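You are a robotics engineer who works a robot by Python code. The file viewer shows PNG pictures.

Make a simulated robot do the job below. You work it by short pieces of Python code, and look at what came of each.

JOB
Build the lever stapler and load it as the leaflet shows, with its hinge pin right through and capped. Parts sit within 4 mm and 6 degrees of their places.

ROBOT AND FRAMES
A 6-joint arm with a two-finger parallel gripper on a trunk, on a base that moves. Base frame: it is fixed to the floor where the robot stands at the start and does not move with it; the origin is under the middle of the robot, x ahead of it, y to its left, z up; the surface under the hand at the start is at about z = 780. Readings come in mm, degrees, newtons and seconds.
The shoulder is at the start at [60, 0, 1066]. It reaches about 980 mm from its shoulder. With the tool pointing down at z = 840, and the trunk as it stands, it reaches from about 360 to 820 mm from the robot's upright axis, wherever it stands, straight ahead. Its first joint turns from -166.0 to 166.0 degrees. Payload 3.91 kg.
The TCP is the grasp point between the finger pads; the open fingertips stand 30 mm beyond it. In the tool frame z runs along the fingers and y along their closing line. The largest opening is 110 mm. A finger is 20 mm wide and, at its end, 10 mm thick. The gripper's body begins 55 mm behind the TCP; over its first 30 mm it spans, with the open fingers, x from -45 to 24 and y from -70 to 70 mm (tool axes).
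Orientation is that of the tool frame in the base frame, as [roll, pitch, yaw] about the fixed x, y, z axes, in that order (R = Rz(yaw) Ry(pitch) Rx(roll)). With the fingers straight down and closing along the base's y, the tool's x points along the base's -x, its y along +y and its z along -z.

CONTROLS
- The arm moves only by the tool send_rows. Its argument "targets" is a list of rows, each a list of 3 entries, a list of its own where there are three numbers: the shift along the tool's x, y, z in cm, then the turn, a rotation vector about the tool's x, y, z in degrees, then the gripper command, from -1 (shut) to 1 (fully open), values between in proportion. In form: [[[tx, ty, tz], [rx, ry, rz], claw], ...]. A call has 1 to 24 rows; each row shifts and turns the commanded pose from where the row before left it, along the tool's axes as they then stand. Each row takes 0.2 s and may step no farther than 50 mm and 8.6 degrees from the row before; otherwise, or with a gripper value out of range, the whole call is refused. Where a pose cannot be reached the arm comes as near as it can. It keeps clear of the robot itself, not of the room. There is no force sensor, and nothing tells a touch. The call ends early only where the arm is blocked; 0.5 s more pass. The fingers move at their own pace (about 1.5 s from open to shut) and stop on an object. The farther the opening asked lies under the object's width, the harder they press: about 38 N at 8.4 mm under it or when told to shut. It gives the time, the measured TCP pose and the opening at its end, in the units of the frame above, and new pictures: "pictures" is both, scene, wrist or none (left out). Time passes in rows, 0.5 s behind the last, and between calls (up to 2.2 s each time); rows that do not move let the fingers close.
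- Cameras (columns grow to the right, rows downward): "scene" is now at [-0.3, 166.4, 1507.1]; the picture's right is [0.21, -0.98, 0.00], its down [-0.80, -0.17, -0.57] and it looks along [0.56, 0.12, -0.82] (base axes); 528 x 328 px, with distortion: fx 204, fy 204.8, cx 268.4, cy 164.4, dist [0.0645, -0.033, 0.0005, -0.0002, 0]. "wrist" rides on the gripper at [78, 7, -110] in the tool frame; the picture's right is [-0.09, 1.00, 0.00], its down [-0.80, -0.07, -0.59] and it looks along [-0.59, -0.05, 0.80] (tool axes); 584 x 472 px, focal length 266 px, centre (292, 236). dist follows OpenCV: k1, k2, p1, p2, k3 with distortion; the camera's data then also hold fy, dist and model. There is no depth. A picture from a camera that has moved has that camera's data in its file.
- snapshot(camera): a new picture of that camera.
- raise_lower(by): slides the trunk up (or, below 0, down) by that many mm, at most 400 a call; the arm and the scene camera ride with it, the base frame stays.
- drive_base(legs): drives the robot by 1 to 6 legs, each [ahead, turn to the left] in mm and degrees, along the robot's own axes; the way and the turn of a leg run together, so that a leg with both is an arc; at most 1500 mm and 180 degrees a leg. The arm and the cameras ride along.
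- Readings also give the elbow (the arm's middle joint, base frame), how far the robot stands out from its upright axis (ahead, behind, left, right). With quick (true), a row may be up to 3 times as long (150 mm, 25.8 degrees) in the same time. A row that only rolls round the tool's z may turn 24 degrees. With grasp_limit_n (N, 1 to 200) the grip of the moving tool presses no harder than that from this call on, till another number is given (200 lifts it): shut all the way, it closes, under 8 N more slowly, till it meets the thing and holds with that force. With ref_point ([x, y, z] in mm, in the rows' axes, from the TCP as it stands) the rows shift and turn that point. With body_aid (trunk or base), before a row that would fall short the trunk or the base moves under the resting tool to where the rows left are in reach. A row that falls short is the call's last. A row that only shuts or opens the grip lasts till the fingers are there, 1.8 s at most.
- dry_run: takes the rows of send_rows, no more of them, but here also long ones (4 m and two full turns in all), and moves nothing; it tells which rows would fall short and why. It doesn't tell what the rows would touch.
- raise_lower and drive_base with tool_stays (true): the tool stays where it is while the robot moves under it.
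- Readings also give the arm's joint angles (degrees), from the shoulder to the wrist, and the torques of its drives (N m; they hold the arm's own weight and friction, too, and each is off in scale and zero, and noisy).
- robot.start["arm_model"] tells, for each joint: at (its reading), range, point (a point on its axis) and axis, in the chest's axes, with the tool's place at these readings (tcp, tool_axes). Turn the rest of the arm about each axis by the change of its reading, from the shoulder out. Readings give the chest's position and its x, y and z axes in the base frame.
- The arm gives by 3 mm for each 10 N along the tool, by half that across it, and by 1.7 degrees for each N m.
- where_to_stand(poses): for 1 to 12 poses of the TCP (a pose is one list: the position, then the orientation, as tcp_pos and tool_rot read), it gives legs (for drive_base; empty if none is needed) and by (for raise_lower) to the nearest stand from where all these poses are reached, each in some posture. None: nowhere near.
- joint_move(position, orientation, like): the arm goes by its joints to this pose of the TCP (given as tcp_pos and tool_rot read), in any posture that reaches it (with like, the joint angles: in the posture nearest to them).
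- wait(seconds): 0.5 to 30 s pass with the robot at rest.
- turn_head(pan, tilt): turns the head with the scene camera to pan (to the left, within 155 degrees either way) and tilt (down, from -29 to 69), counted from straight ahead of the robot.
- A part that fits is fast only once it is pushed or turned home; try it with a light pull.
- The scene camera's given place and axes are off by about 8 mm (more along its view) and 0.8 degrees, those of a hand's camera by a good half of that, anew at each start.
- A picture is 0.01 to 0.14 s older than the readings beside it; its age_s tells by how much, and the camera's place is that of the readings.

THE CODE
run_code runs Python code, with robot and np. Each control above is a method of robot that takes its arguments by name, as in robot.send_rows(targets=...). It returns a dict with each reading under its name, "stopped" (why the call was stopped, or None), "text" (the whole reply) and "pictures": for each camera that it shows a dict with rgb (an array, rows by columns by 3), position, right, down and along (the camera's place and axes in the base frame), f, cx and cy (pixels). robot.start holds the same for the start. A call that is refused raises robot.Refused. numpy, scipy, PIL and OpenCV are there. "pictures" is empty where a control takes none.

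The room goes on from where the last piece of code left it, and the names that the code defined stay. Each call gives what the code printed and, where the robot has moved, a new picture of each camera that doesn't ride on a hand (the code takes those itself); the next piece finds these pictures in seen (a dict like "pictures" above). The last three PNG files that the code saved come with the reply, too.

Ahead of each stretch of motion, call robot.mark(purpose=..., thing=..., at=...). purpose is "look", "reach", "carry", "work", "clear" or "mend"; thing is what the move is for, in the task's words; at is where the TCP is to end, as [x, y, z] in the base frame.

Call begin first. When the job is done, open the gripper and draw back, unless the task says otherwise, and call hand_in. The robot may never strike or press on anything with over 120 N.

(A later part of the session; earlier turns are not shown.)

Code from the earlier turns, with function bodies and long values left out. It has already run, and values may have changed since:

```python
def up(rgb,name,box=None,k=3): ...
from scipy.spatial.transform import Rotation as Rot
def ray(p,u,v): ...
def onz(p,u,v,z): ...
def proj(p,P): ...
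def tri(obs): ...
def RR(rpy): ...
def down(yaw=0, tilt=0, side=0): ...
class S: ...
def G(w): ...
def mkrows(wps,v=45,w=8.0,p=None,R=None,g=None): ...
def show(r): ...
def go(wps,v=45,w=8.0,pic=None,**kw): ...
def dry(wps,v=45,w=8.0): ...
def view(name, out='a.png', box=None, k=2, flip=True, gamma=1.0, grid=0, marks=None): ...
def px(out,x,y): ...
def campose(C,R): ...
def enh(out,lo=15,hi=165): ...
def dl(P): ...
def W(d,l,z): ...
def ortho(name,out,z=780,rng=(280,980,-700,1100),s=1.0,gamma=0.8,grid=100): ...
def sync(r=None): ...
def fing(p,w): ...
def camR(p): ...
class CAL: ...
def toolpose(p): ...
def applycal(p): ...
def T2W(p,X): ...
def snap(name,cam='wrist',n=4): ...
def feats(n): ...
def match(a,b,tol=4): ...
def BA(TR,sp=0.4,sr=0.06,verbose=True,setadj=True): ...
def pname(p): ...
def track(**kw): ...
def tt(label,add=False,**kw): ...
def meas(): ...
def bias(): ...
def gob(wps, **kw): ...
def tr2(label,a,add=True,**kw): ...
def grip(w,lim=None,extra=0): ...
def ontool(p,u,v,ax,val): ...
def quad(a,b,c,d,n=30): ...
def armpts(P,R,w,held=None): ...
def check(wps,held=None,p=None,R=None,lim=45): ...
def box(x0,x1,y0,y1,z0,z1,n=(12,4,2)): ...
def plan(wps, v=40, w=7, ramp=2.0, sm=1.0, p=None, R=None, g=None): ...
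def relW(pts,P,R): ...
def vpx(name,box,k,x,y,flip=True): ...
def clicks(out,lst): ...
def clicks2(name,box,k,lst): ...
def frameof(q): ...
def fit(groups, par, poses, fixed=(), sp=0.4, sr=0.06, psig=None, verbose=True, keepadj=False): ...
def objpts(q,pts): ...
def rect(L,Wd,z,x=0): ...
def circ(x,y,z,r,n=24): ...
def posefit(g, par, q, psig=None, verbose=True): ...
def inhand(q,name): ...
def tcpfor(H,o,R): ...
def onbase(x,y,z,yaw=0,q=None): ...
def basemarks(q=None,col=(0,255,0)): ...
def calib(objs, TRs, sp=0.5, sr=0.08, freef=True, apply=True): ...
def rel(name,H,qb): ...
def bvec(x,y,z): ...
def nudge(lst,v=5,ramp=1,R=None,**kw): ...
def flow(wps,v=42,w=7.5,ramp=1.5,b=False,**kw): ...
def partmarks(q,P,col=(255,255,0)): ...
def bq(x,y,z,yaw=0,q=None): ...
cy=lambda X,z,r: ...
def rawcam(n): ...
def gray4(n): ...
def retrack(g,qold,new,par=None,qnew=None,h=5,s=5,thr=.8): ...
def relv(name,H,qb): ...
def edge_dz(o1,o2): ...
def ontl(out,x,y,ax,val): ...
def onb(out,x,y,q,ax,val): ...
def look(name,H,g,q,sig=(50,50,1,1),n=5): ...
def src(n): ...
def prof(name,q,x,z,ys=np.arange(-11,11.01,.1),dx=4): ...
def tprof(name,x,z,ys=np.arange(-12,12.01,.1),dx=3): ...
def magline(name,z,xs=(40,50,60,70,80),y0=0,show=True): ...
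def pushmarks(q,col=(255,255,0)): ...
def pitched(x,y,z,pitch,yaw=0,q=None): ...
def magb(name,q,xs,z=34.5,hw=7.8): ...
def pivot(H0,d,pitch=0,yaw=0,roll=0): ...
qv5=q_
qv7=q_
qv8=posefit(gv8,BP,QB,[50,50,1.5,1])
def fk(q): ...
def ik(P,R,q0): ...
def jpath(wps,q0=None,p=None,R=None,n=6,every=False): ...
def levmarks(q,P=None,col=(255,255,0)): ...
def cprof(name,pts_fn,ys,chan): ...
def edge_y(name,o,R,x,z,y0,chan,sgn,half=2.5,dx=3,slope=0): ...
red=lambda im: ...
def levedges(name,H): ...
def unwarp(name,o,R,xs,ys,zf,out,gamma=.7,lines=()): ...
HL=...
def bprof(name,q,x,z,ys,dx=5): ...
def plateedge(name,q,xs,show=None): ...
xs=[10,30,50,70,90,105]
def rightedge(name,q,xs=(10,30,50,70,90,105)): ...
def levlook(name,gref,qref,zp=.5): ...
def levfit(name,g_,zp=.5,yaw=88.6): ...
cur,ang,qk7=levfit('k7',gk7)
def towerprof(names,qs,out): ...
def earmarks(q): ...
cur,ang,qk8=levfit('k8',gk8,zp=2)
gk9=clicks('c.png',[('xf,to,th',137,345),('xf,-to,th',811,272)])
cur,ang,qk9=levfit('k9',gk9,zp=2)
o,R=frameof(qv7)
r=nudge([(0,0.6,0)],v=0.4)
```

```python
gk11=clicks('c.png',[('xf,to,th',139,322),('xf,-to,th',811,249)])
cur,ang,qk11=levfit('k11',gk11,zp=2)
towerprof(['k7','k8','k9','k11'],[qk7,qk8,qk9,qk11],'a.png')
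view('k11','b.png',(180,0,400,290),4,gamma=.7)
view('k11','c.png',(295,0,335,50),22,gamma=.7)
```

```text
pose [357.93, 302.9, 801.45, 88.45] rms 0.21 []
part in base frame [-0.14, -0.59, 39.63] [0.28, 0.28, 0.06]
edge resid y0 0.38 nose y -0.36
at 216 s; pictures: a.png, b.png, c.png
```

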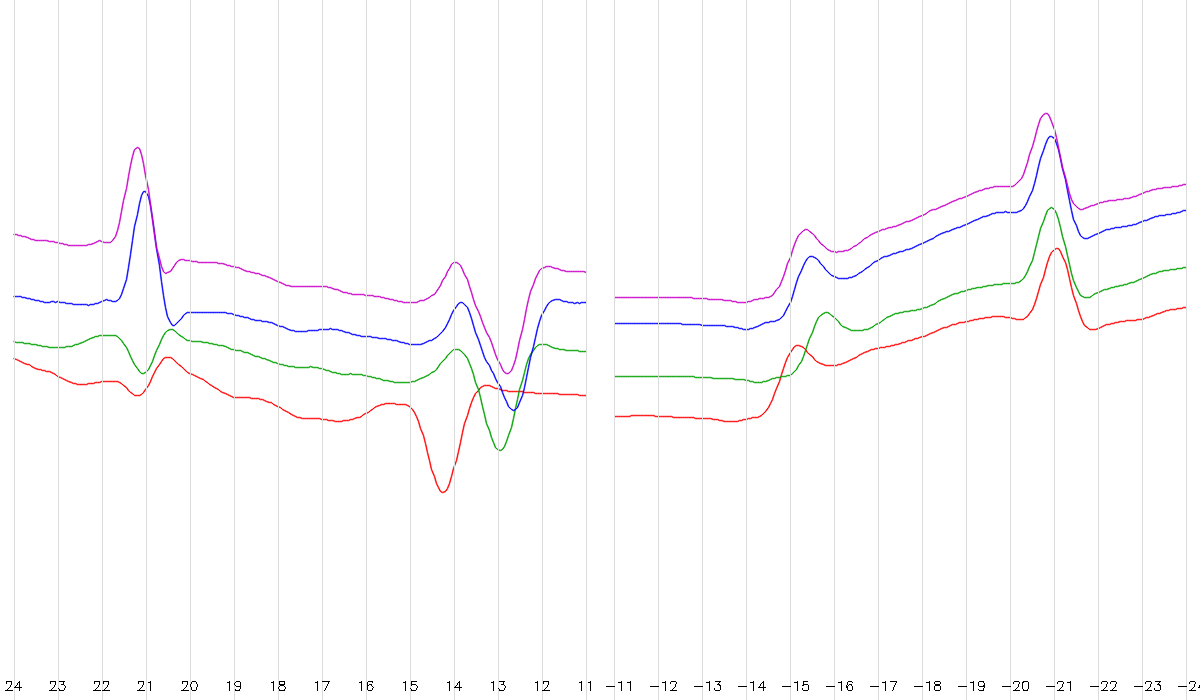

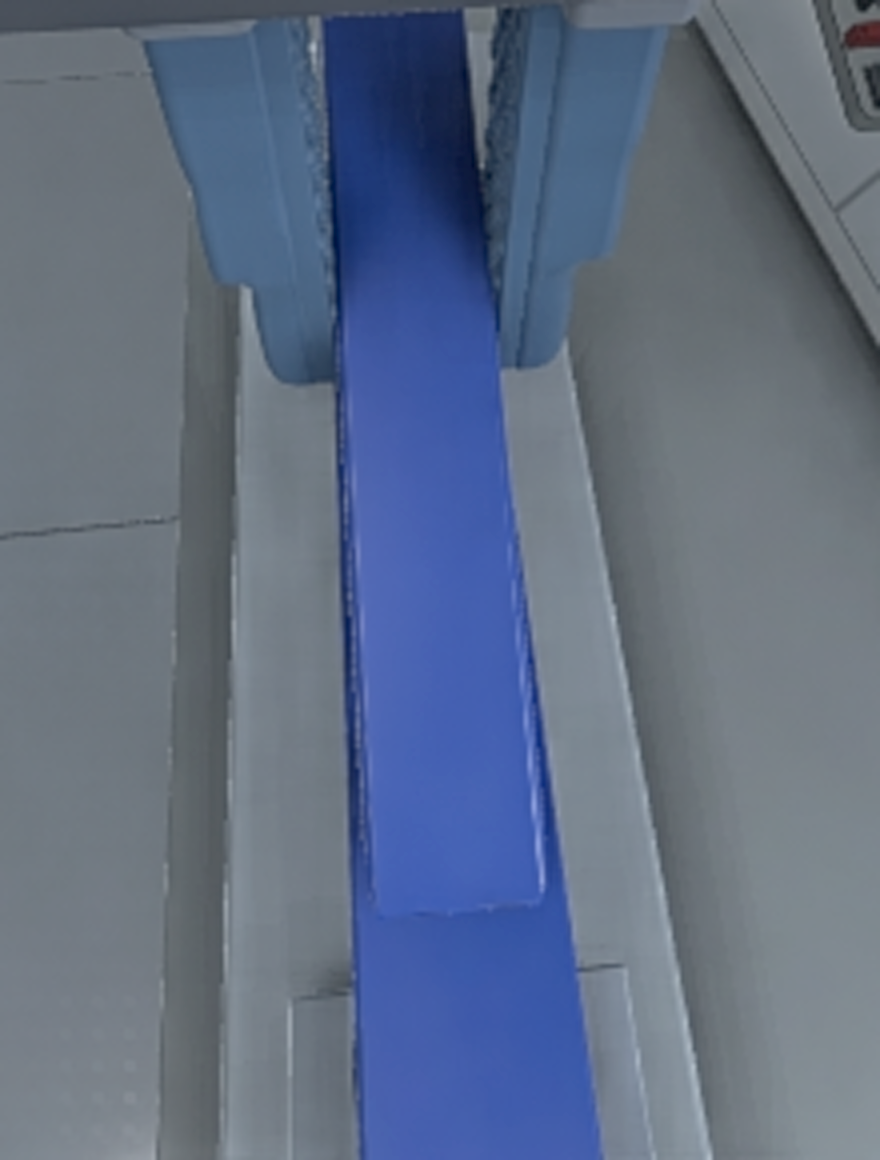

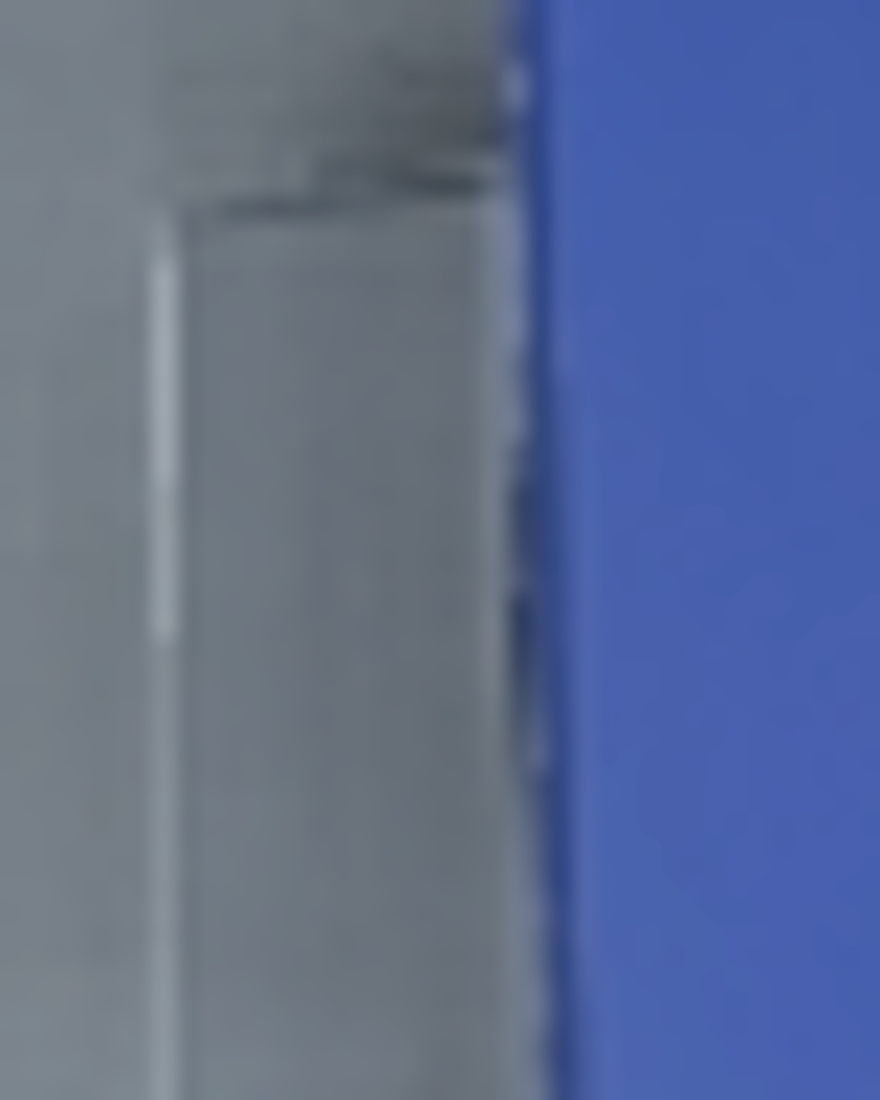

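```python
Rn=Rot.from_euler('z',-0.22,degrees=True)*S.R
r=nudge([(0,0.5,0)],v=0.3,R=Rn)
snap('k12',n=6); print(r['tool_rot'])
view('k12','c.png',(215,0,345,80),8,gamma=.8)
```

```text
rows 3 t 216.3 at [360.6 405.7 900.1] miss [1.3 0.6 3.3] [-0.7  0.3  0.1] lag [1.3 0.6 3.3] w 21.2 
   q [13.4, 45.3, 0.0, 98.4, -0.3, 37.4, -17.0] tq [0.23, -21.92, 0.47, -6.89, -0.13, -0.48, 0.08]
[179.9, -1.1, -72.5]
at 216 s; pictures: scene, c.png
```

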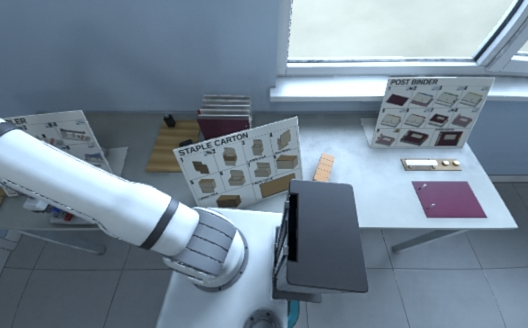

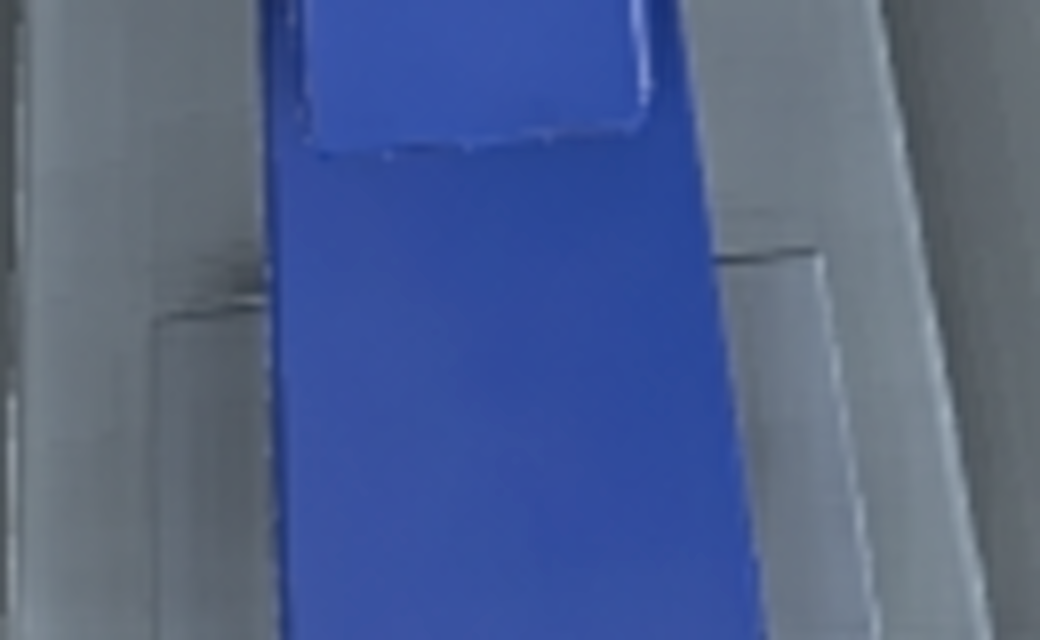

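```python
gk12=clicks('c.png',[('xf,to,th',155,323),('xf,-to,th',822,248)])
cur,ang,qk12=levfit('k12',gk12,zp=.7)
towerprof(['k7','k8','k9','k11','k12'],[qk7,qk8,qk9,qk11,qk12],'a.png'); plateedge('k12',qk12,xs)
e=levedges('k12',HL)
o,R=frameof(qv8); im=unwarp('v8',o,R,np.arange(25,-22,-.06),np.arange(22,-22,-.04),42.5,'b.png',lines=(13.3,8.3,0,-8.3,-13.3))
view('k1','c.png',(340,70,420,160),12,gamma=.7)
```

```text
pose [358.2, 302.28, 799.24, 88.56] rms 0.35 []
part in base frame [-0.1, 0.26, 41.25] [0.29, 0.72, 0.11]
edge resid y0 0.31 nose y 0.65
k12 centre [0.48, 0.41, 0.34, -0.04, 0.43, 0.17] half [37.48, 37.4, 37.33, 36.97, 37.4, 37.21] y0 0.46 yaw -0.157
[[8.0, 0.06, 12.99], [14.0, 0.12, 12.97], [20.0, 0.05, 12.89], [26.0, 0.1, 12.92], [40.0, 0.1, 12.85], [50.0, 0.1, 12.87], [80.0, 0.52, 11.27], [88.0, 0.56, 11.24], [125.0, 0.13, 10.77], [132.0, 0.04, 10.67], [139.0, 0.15, 10.69]]
at 216 s; pictures: a.png, b.png, c.png
```

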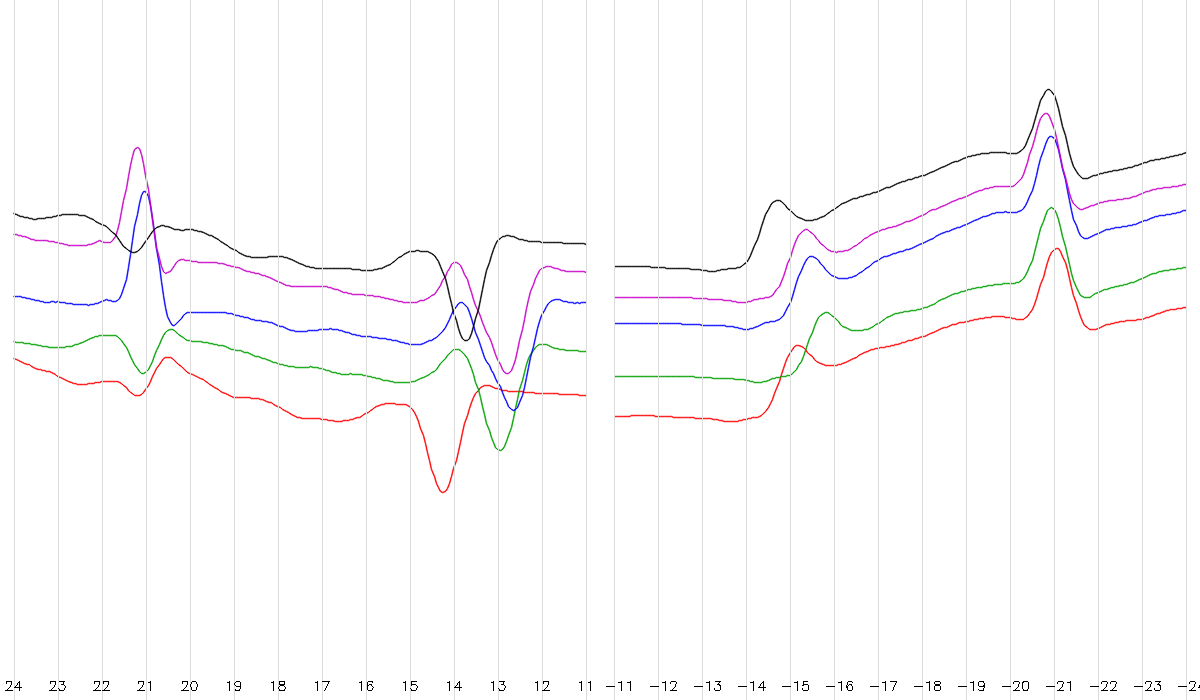

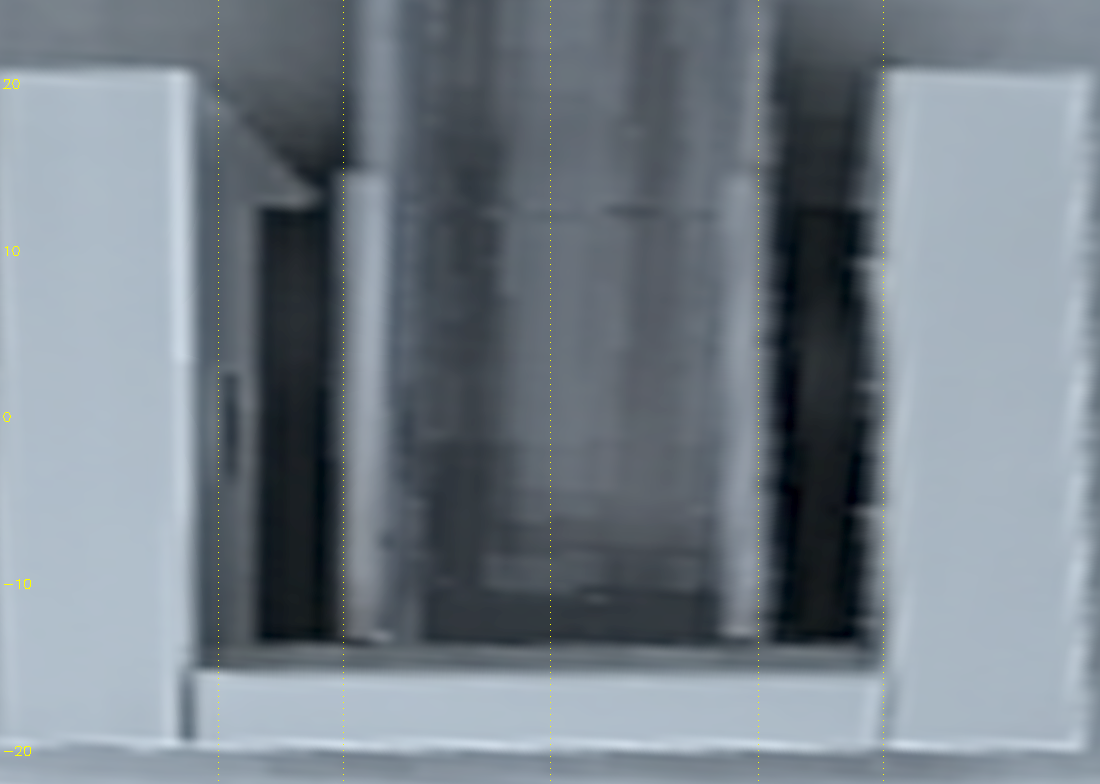

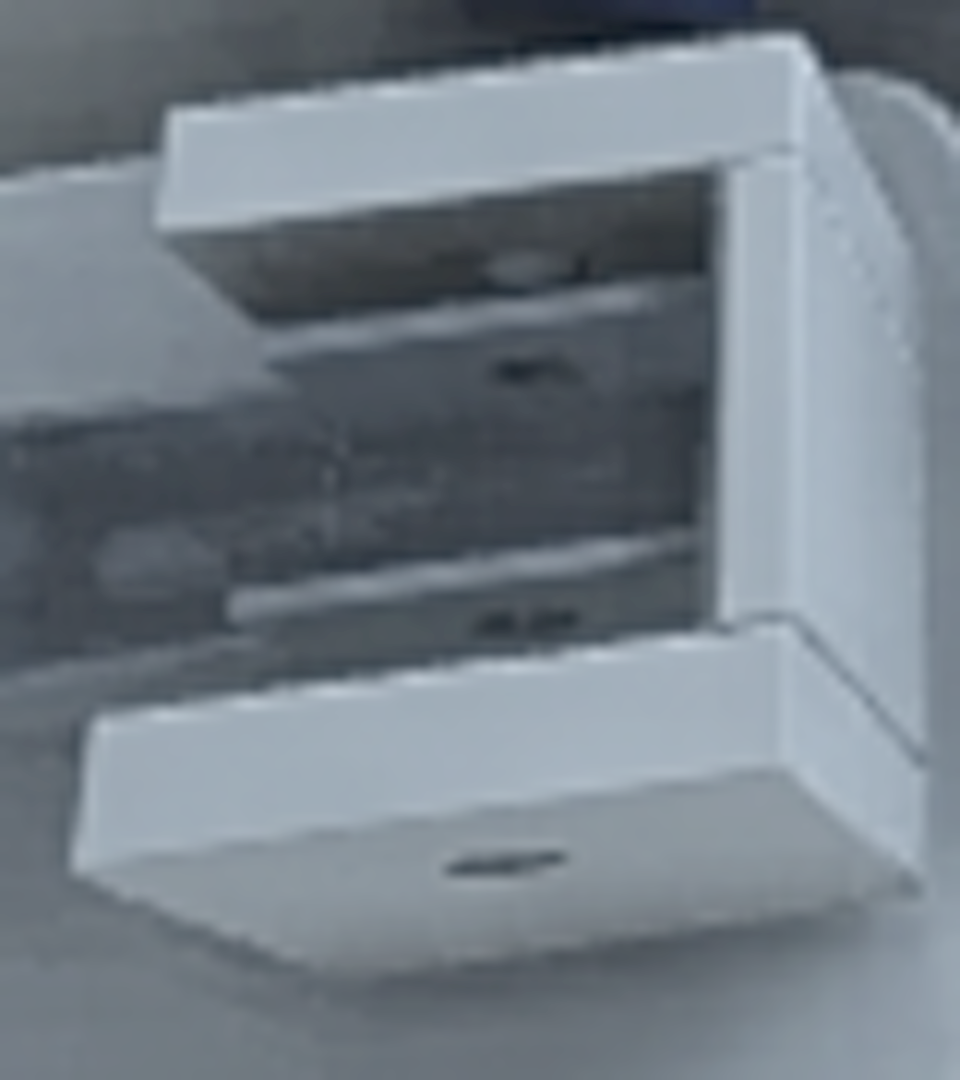

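```python
Rn=Rot.from_euler('z',-0.35,degrees=True)*S.R
r=nudge([(0,-0.1,0.3)],v=0.2,R=Rn)
snap('k13',n=6); print(r['tool_rot'])
view('k13','c.png',(215,0,345,80),8,gamma=.8)
```

```text
rows 3 t 217.1 at [360.7 405.4 899.6] miss [1.2 0.3 2.5] [-0.3  0.3  0.1] lag [1.2 0.3 2.5] w 21.2 
   q [13.4, 45.3, 0.0, 98.5, -0.2, 37.0, -16.8] tq [0.8, -22.89, 0.47, -7.21, 0.15, -0.6, 0.07]
[179.8, -0.8, -72.7]
at 217 s; pictures: scene, c.png
```

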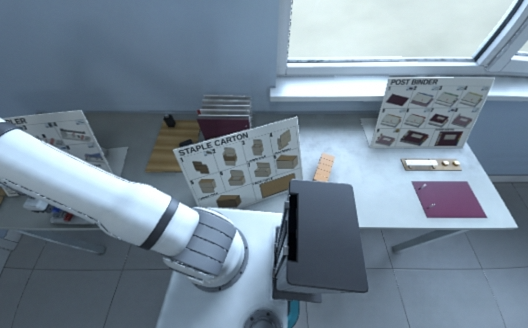

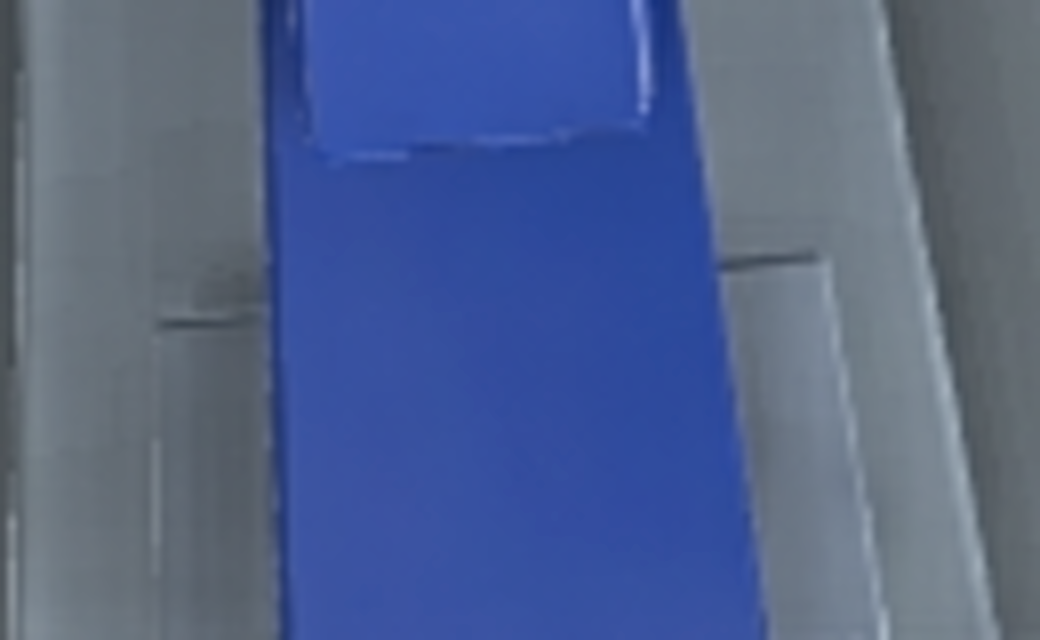

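```python
robot.mark(purpose='mend',thing='lever',at=(S.p+[0,0,4.5]).tolist())
Rn=Rot.from_euler('z',0.3,degrees=True)*S.R
r=nudge([(0.4,-0.7,4.5)],v=2,R=Rn)
snap('k14',n=6); print(r['tool_rot'])
view('k14','c.png',(215,0,345,80),8,gamma=.8)
```

```text
rows 4 t 218.2 at [362.9 405.2 903.7] miss [ 2.8 -0.3  2. ] [ 0.3  0.2 -0.5] lag [ 2.8 -0.3  2. ] w 21.2 
   q [13.7, 44.6, 0.0, 99.0, 0.2, 36.5, -17.2] tq [0.94, -23.86, 0.4, -6.87, -0.28, 0.03, 0.0]
[179.8, -0.1, -72.8]
at 218 s; pictures: scene, c.png
```

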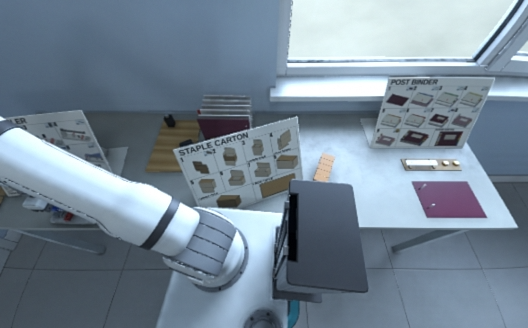

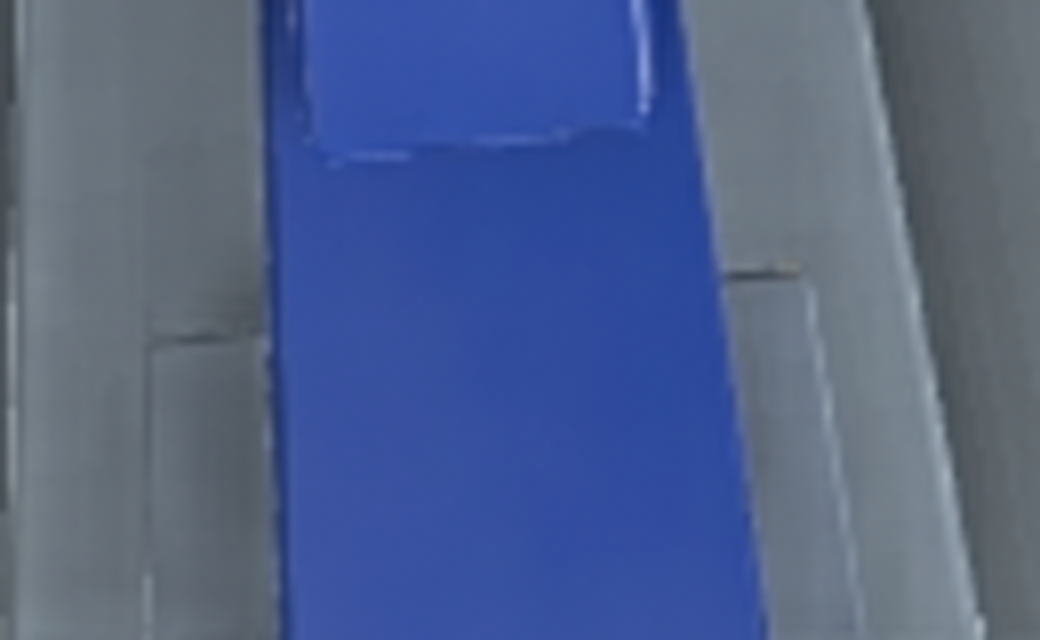

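```python
gk14=clicks('c.png',[('xf,to,th',149,346),('xf,-to,th',805,270)])
cur,ang,qk14=levfit('k14',gk14,zp=.7)
towerprof(['k7','k8','k9','k12','k14'],[qk7,qk8,qk9,qk12,qk14],'a.png'); plateedge('k14',qk14,xs)
e=levedges('k14',HL); e=levedges('k8',HL)
view('k14','b.png',(245,50,325,110),13,gamma=.6)
view('k8','c.png',(245,50,325,110),13,gamma=.6)
```

```text
pose [358.85, 301.67, 798.92, 88.44] rms 0.05 []
part in base frame [1.1, -0.36, 43.31] [0.26, -0.29, -0.35]
edge resid y0 0.14 nose y -1.61
k14 centre [0.22, 0.35, 0.28, 0.15, 0.3, -0.19] half [37.4, 37.51, 37.42, 37.29, 37.48, 37.0] y0 0.38 yaw -0.191
[[8.0, -0.0, 13.0], [14.0, 0.06, 13.01], [20.0, 0.04, 12.95], [26.0, 0.06, 12.96], [40.0, 0.07, 12.87], [50.0, 0.06, 12.89], [80.0, 0.51, 11.29], [88.0, 0.55, 11.25], [125.0, -0.01, 10.64], [132.0, 0.02, 10.6], [139.0, 0.15, 10.69]]
[[8.0, 0.08, 12.99], [14.0, 0.15, 12.99], [20.0, 0.1, 12.9], [26.0, 0.1, 12.92], [40.0, 0.1, 12.85], [50.0, 0.1, 12.87], [80.0, 0.53, 11.27], [88.0, 0.56, 11.23], [125.0, 0.02, 10.67], [132.0, 0.02, 10.63], [139.0, 0.15, 10.7]]
at 218 s; pictures: a.png, b.png, c.png
```

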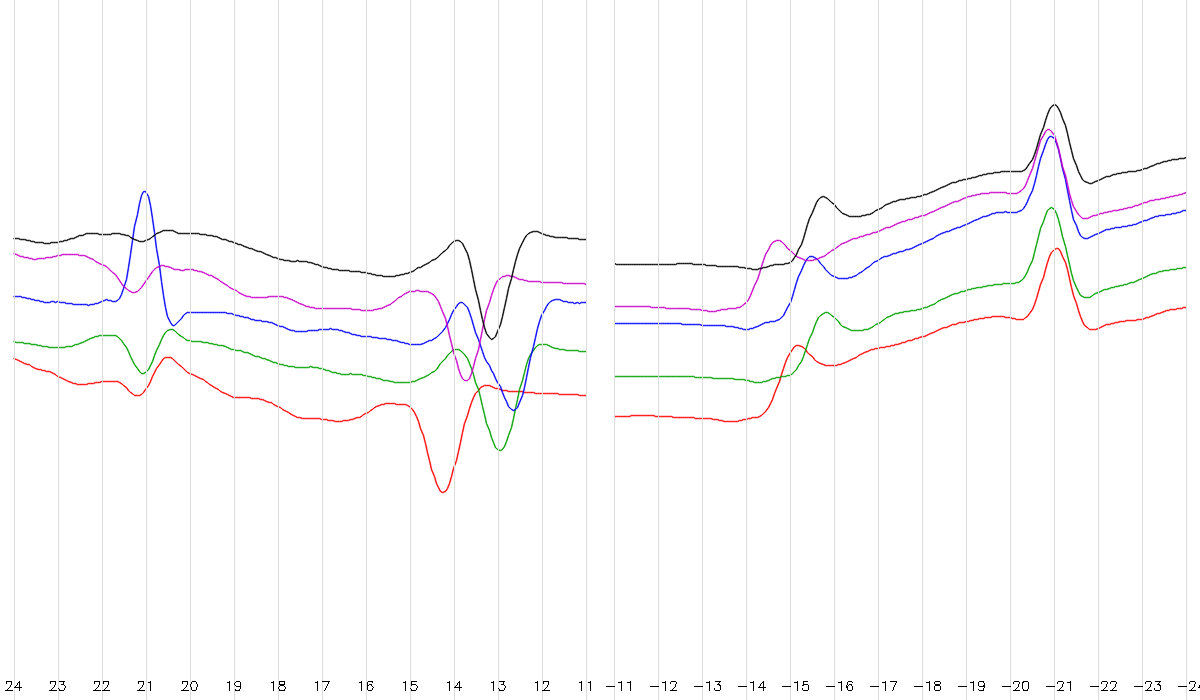

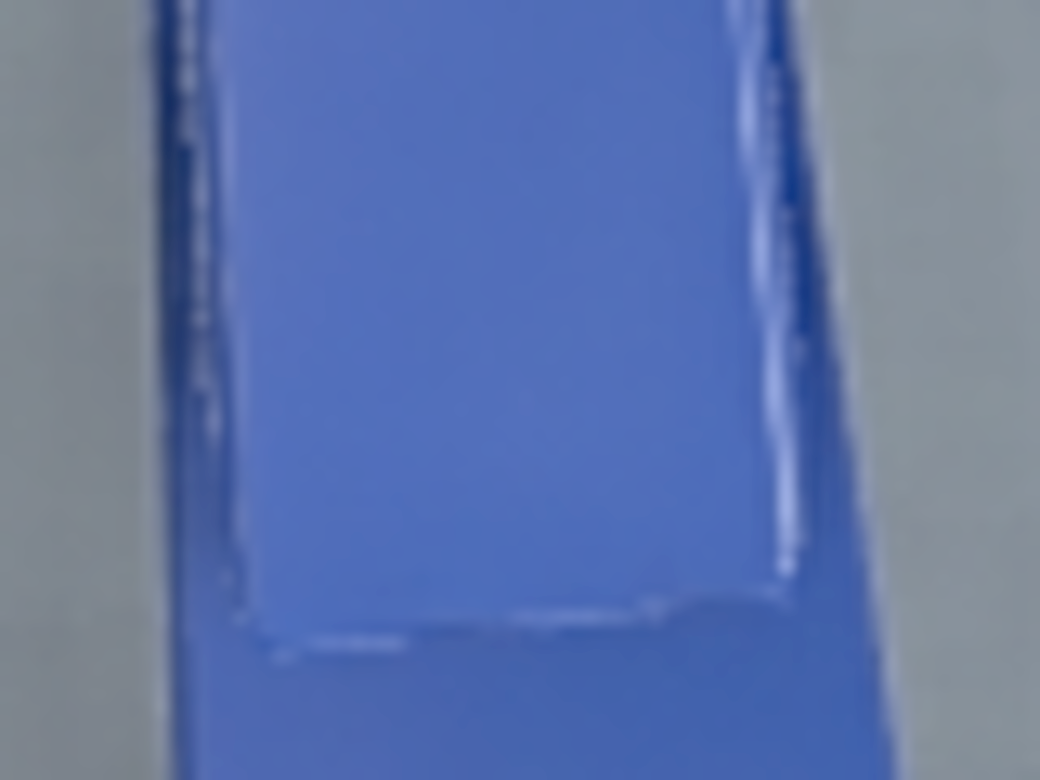

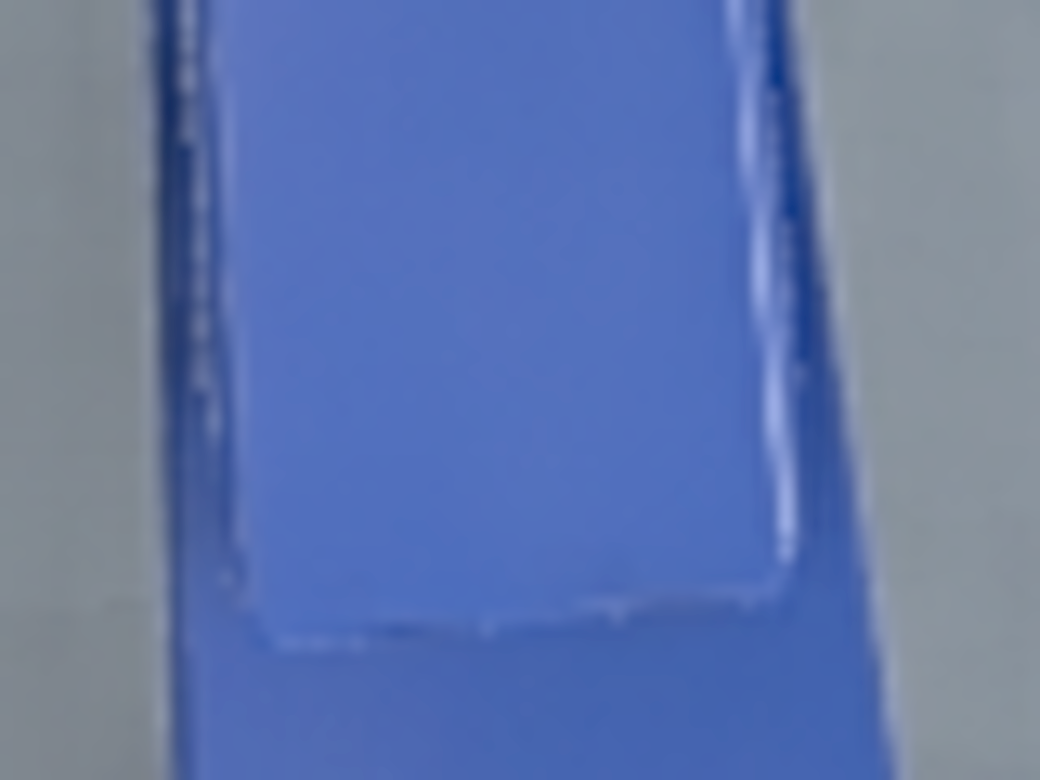

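```python
robot.mark(purpose='carry',thing='lever',at=(S.p+[0,0,-18]).tolist())
Rn=Rot.from_euler('z',0.2,degrees=True)*S.R
r=nudge([(0,0.15,-0.9)],v=0.6,R=Rn)
snap('k15',n=6); print(r['tool_rot'])
g_=retrack(gk14,qk14,'k15',thr=.5,h=4)
if len(g_)==2: cur,ang,q_=levfit('k15',g_,zp=.7); towerprof(['k14','k15'],[qk14,q_],'a.png')
view('k15','c.png',(215,0,345,80),8,gamma=.8)
```

```text
rows 3 t 218.9 at [361.7 406.  903.1] miss [1.8 0.5 2.4] [ 0.3  0.1 -0.5] lag [1.8 0.5 2.4] w 21.2 
   q [13.6, 44.7, 0.0, 99.0, 0.1, 36.4, -17.1] tq [0.6, -23.77, 0.55, -6.91, -0.12, -0.09, 0.02]
[179.9, -0.2, -72.8]
tracked 2 of 2
pose [358.54, 302.61, 799.17, 88.5] rms 0.37 []
part in base frame [0.98, 0.16, 42.47] [0.16, -0.29, -0.29]
edge resid y0 -0.20 nose y -0.89
at 219 s; pictures: scene, a.png, c.png
```

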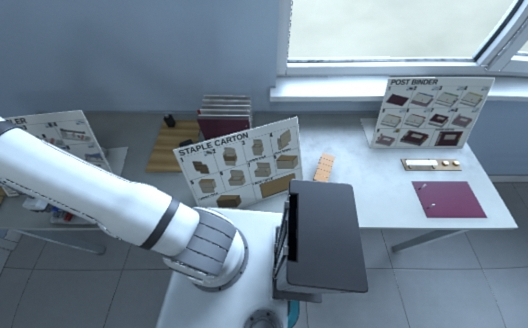

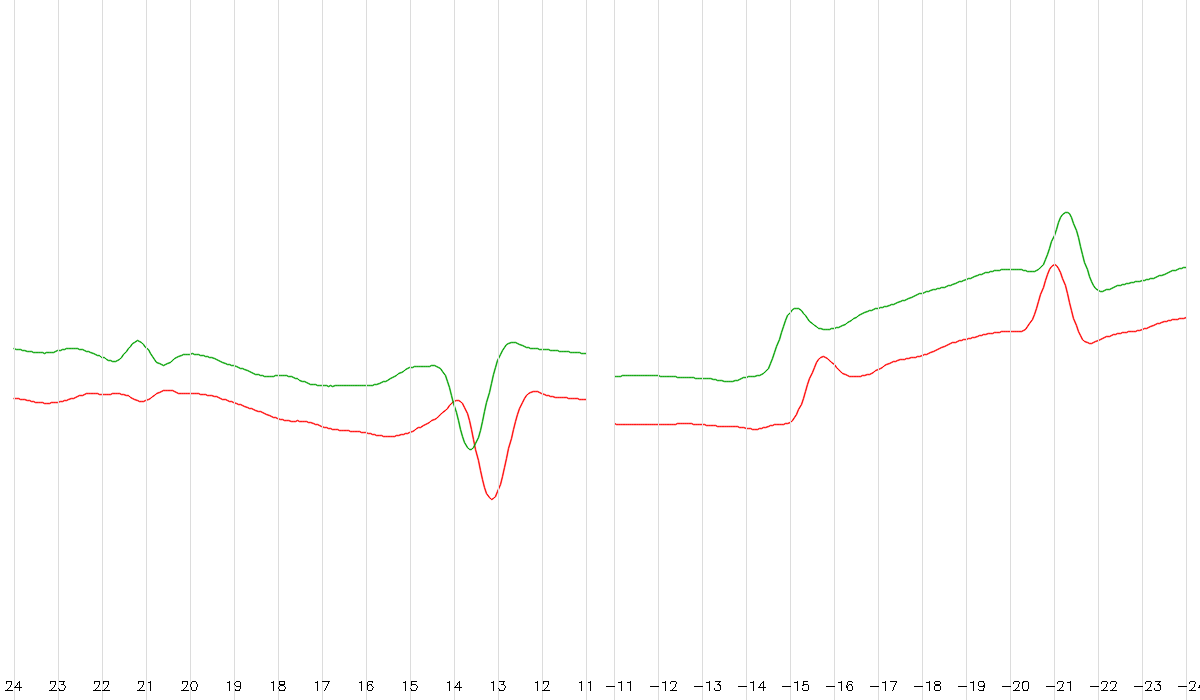

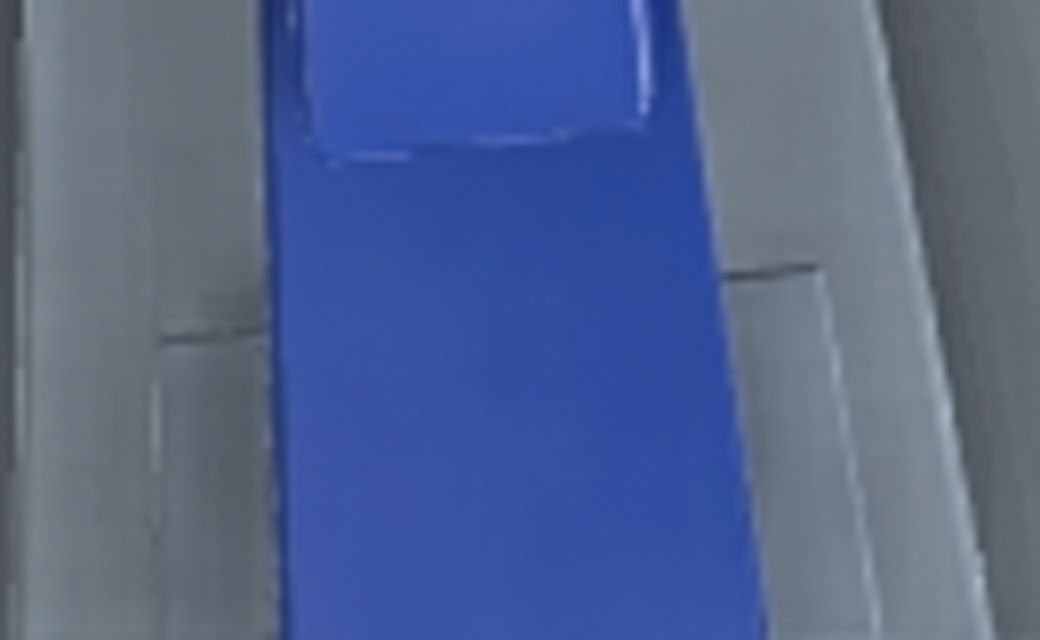

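```python
gk15=g_; qk15=q_
Rn=Rot.from_euler('z',0.1,degrees=True)*S.R
r=nudge([(0,0,-4.2)],v=1.3,R=Rn)
snap('k16',n=6); print(r['tool_rot'])
g_=retrack(gk15,qk15,'k16',thr=.5,h=4)
if len(g_)==2: cur,ang,q_=levfit('k16',g_,zp=.7); towerprof(['k15','k16'],[qk15,q_],'a.png')
view('k16','c.png',(215,0,345,80),8,gamma=.8)
```

```text
rows 5 t 220.5 at [361.2 407.8 898.8] miss [1.3 2.3 2.2] [ 0.1  0.3 -0.6] lag [1.3 2.3 2.2] w 21.2 
   q [13.5, 45.2, 0.0, 98.8, 0.1, 36.3, -17.0] tq [0.58, -23.8, 0.39, -7.28, -0.23, -0.01, 0.04]
[180.0, -0.3, -72.9]
tracked 2 of 2
pose [357.99, 303.92, 798.76, 88.54] rms 0.31 []
part in base frame [1.22, 0.16, 38.84] [0.3, -0.11, -0.27]
edge resid y0 0.03 nose y -0.80
at 221 s; pictures: scene, a.png, c.png
```

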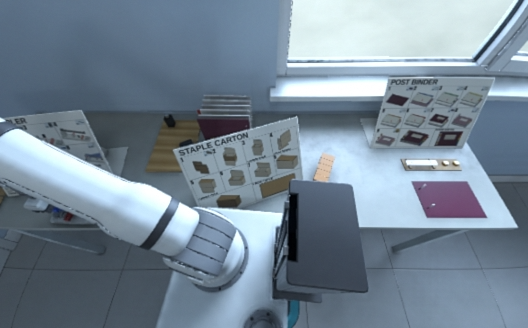

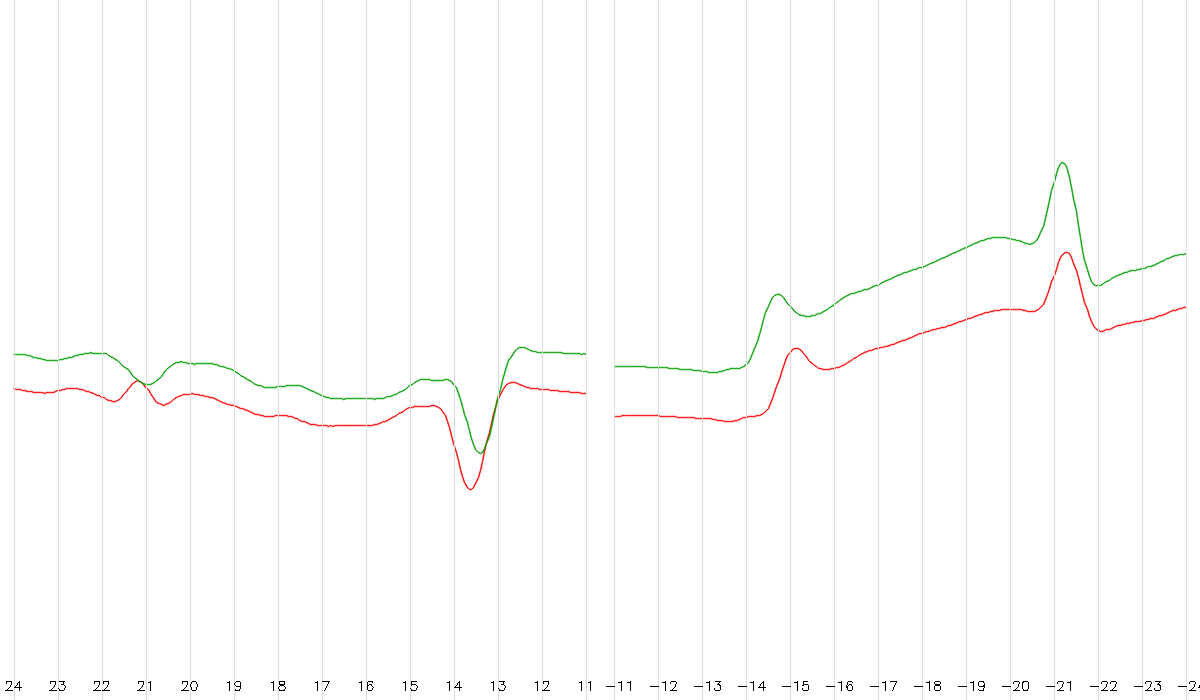

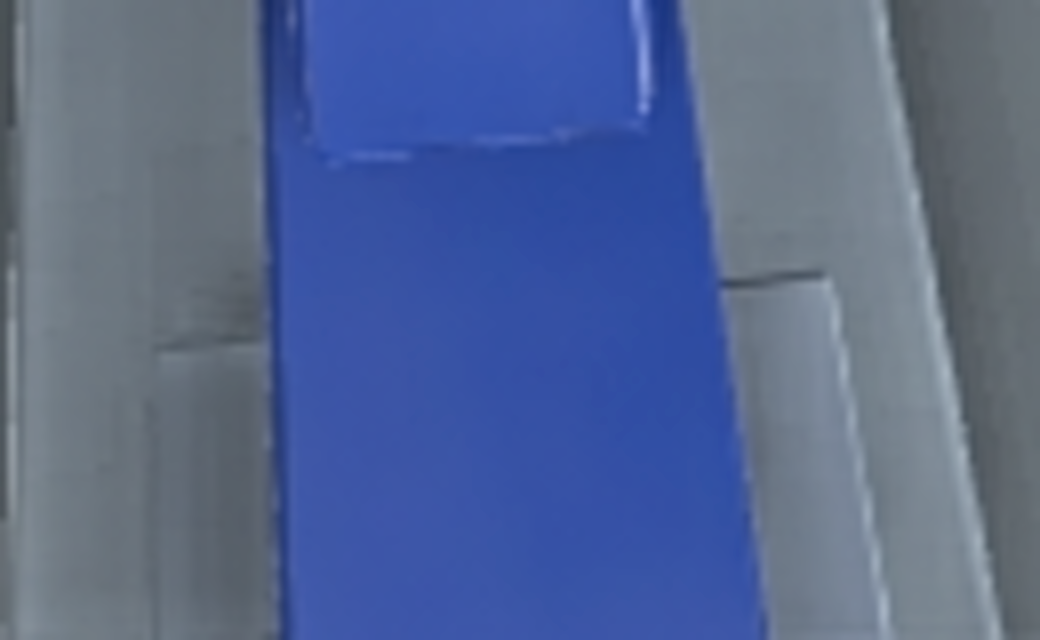

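```python
gk16=g_; qk16=q_
Rn=Rot.from_euler('z',0.12,degrees=True)*S.R
r=nudge([(-0.3,0.0,-7)],v=2.2,R=Rn)
snap('k17',n=6); print(r['tool_rot'])
g_=retrack(gk16,qk16,'k17',thr=.5,h=4)
if len(g_)==2: cur,ang,q_=levfit('k17',g_,zp=.7)
view('k17','c.png',(215,0,345,80),8,gamma=.8)
view('k17','b.png',(180,0,400,290),4,gamma=.7)
```

```text
rows 5 t 221.6 at [361.5 407.8 892.1] miss [1.6 2.6 2.6] [ 0.1  0.2 -0.3] lag [1.6 2.6 2.6] w 21.2 
   q [13.5, 46.0, 0.0, 98.5, 0.0, 35.8, -17.4] tq [0.54, -24.19, 0.51, -7.09, -0.31, -0.07, -0.02]
[179.8, -0.4, -72.5]
tracked 2 of 2
pose [358.06, 303.23, 799.11, 88.49] rms 0.38 []
part in base frame [1.93, -0.83, 31.91] [0.25, -0.08, 0.18]
edge resid y0 -0.20 nose y -0.17
at 222 s; pictures: scene, c.png, b.png
```

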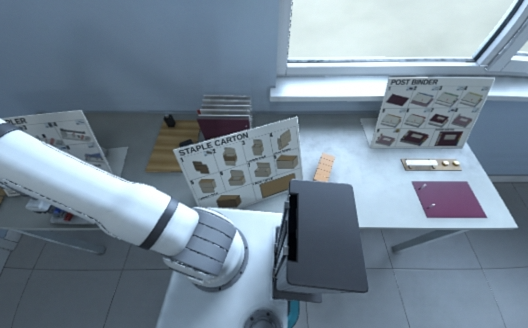

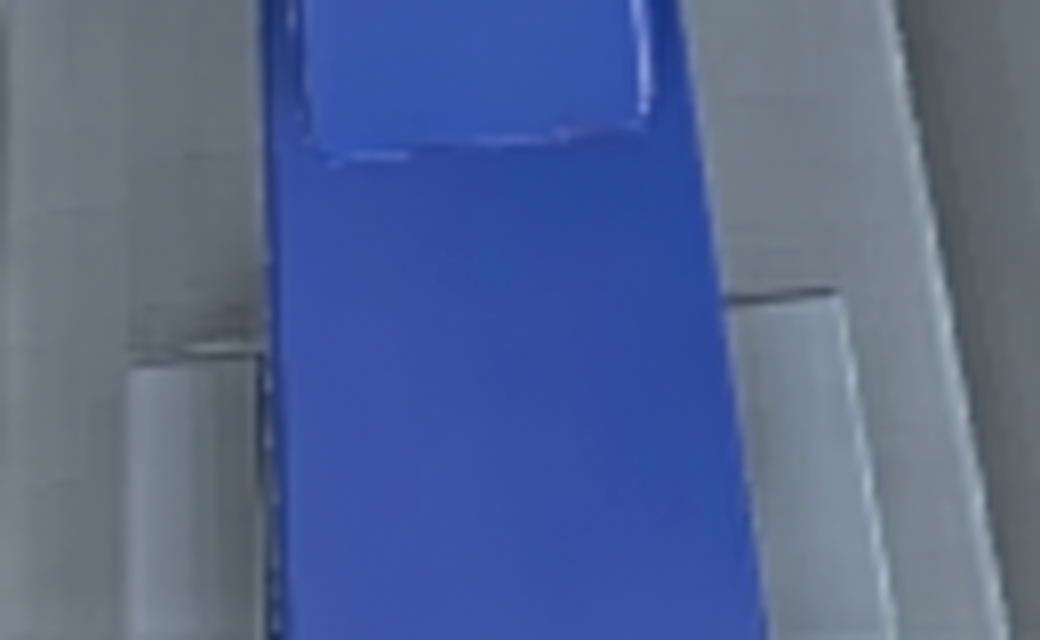

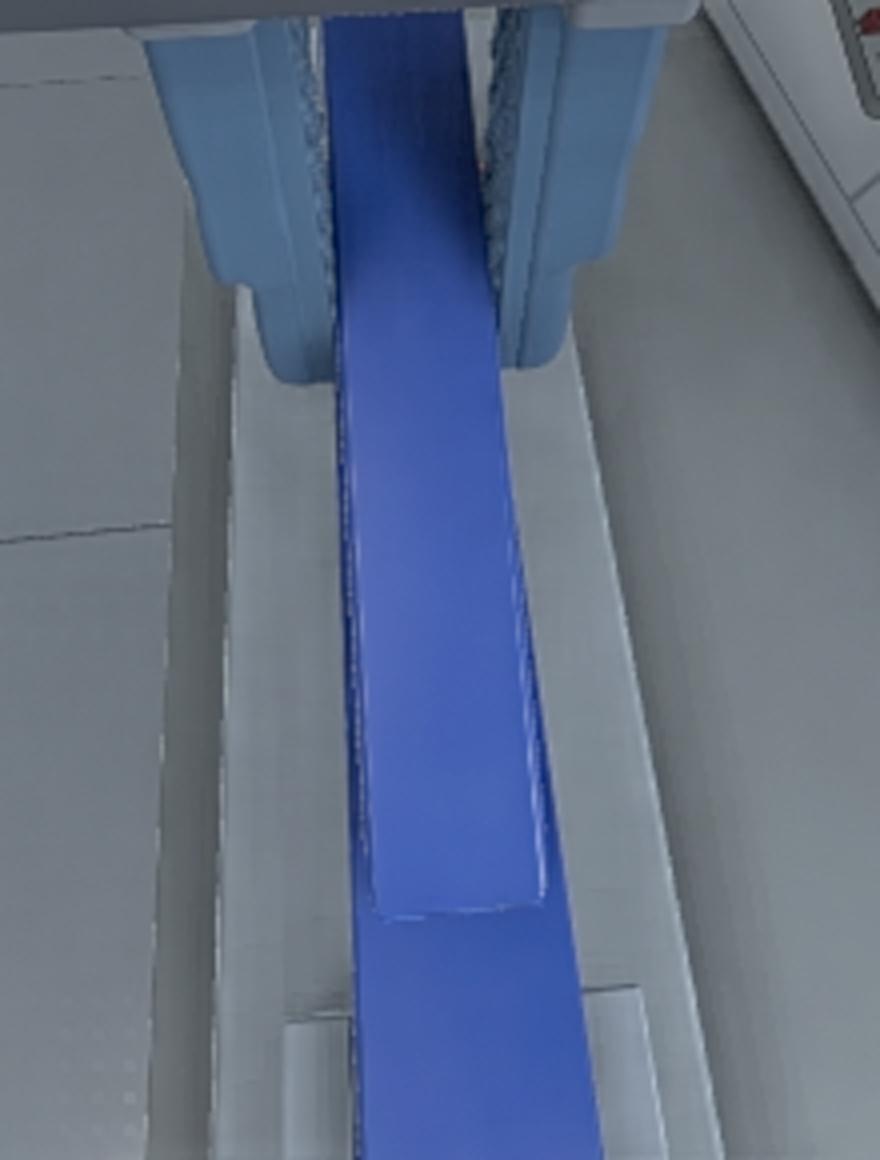

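```python
gk17=g_; qk17=q_
r=nudge([(-1.4,0.2,-3),(-1.4,0.2,-5.8)],v=2)
snap('k18',n=6); print(r['tool_rot'])
g_=retrack(gk17,qk17,'k18',thr=.5,h=4)
if len(g_)==2: cur,ang,q_=levfit('k18',g_,zp=.7)
view('k18','c.png',(215,0,345,80),8,gamma=.8,marks=basemarks(q_))
```

```text
rows 5 t 222.8 at [361.  407.  886.6] miss [1.3 3.2 2.9] None lag [1.3 3.2 2.9] w 21.2 
   q [13.5, 46.4, 0.0, 98.8, 0.0, 35.1, -17.4] tq [1.27, -24.1, 0.48, -6.53, -0.15, -0.12, -0.05]
[179.8, -0.4, -72.5]
tracked 2 of 2
pose [357.9, 304.36, 798.86, 88.44] rms 0.25 []
part in base frame [0.03, -0.61, 26.55] [0.18, -0.14, 0.25]
edge resid y0 -0.24 nose y 0.30
at 223 s; pictures: scene, c.png
```

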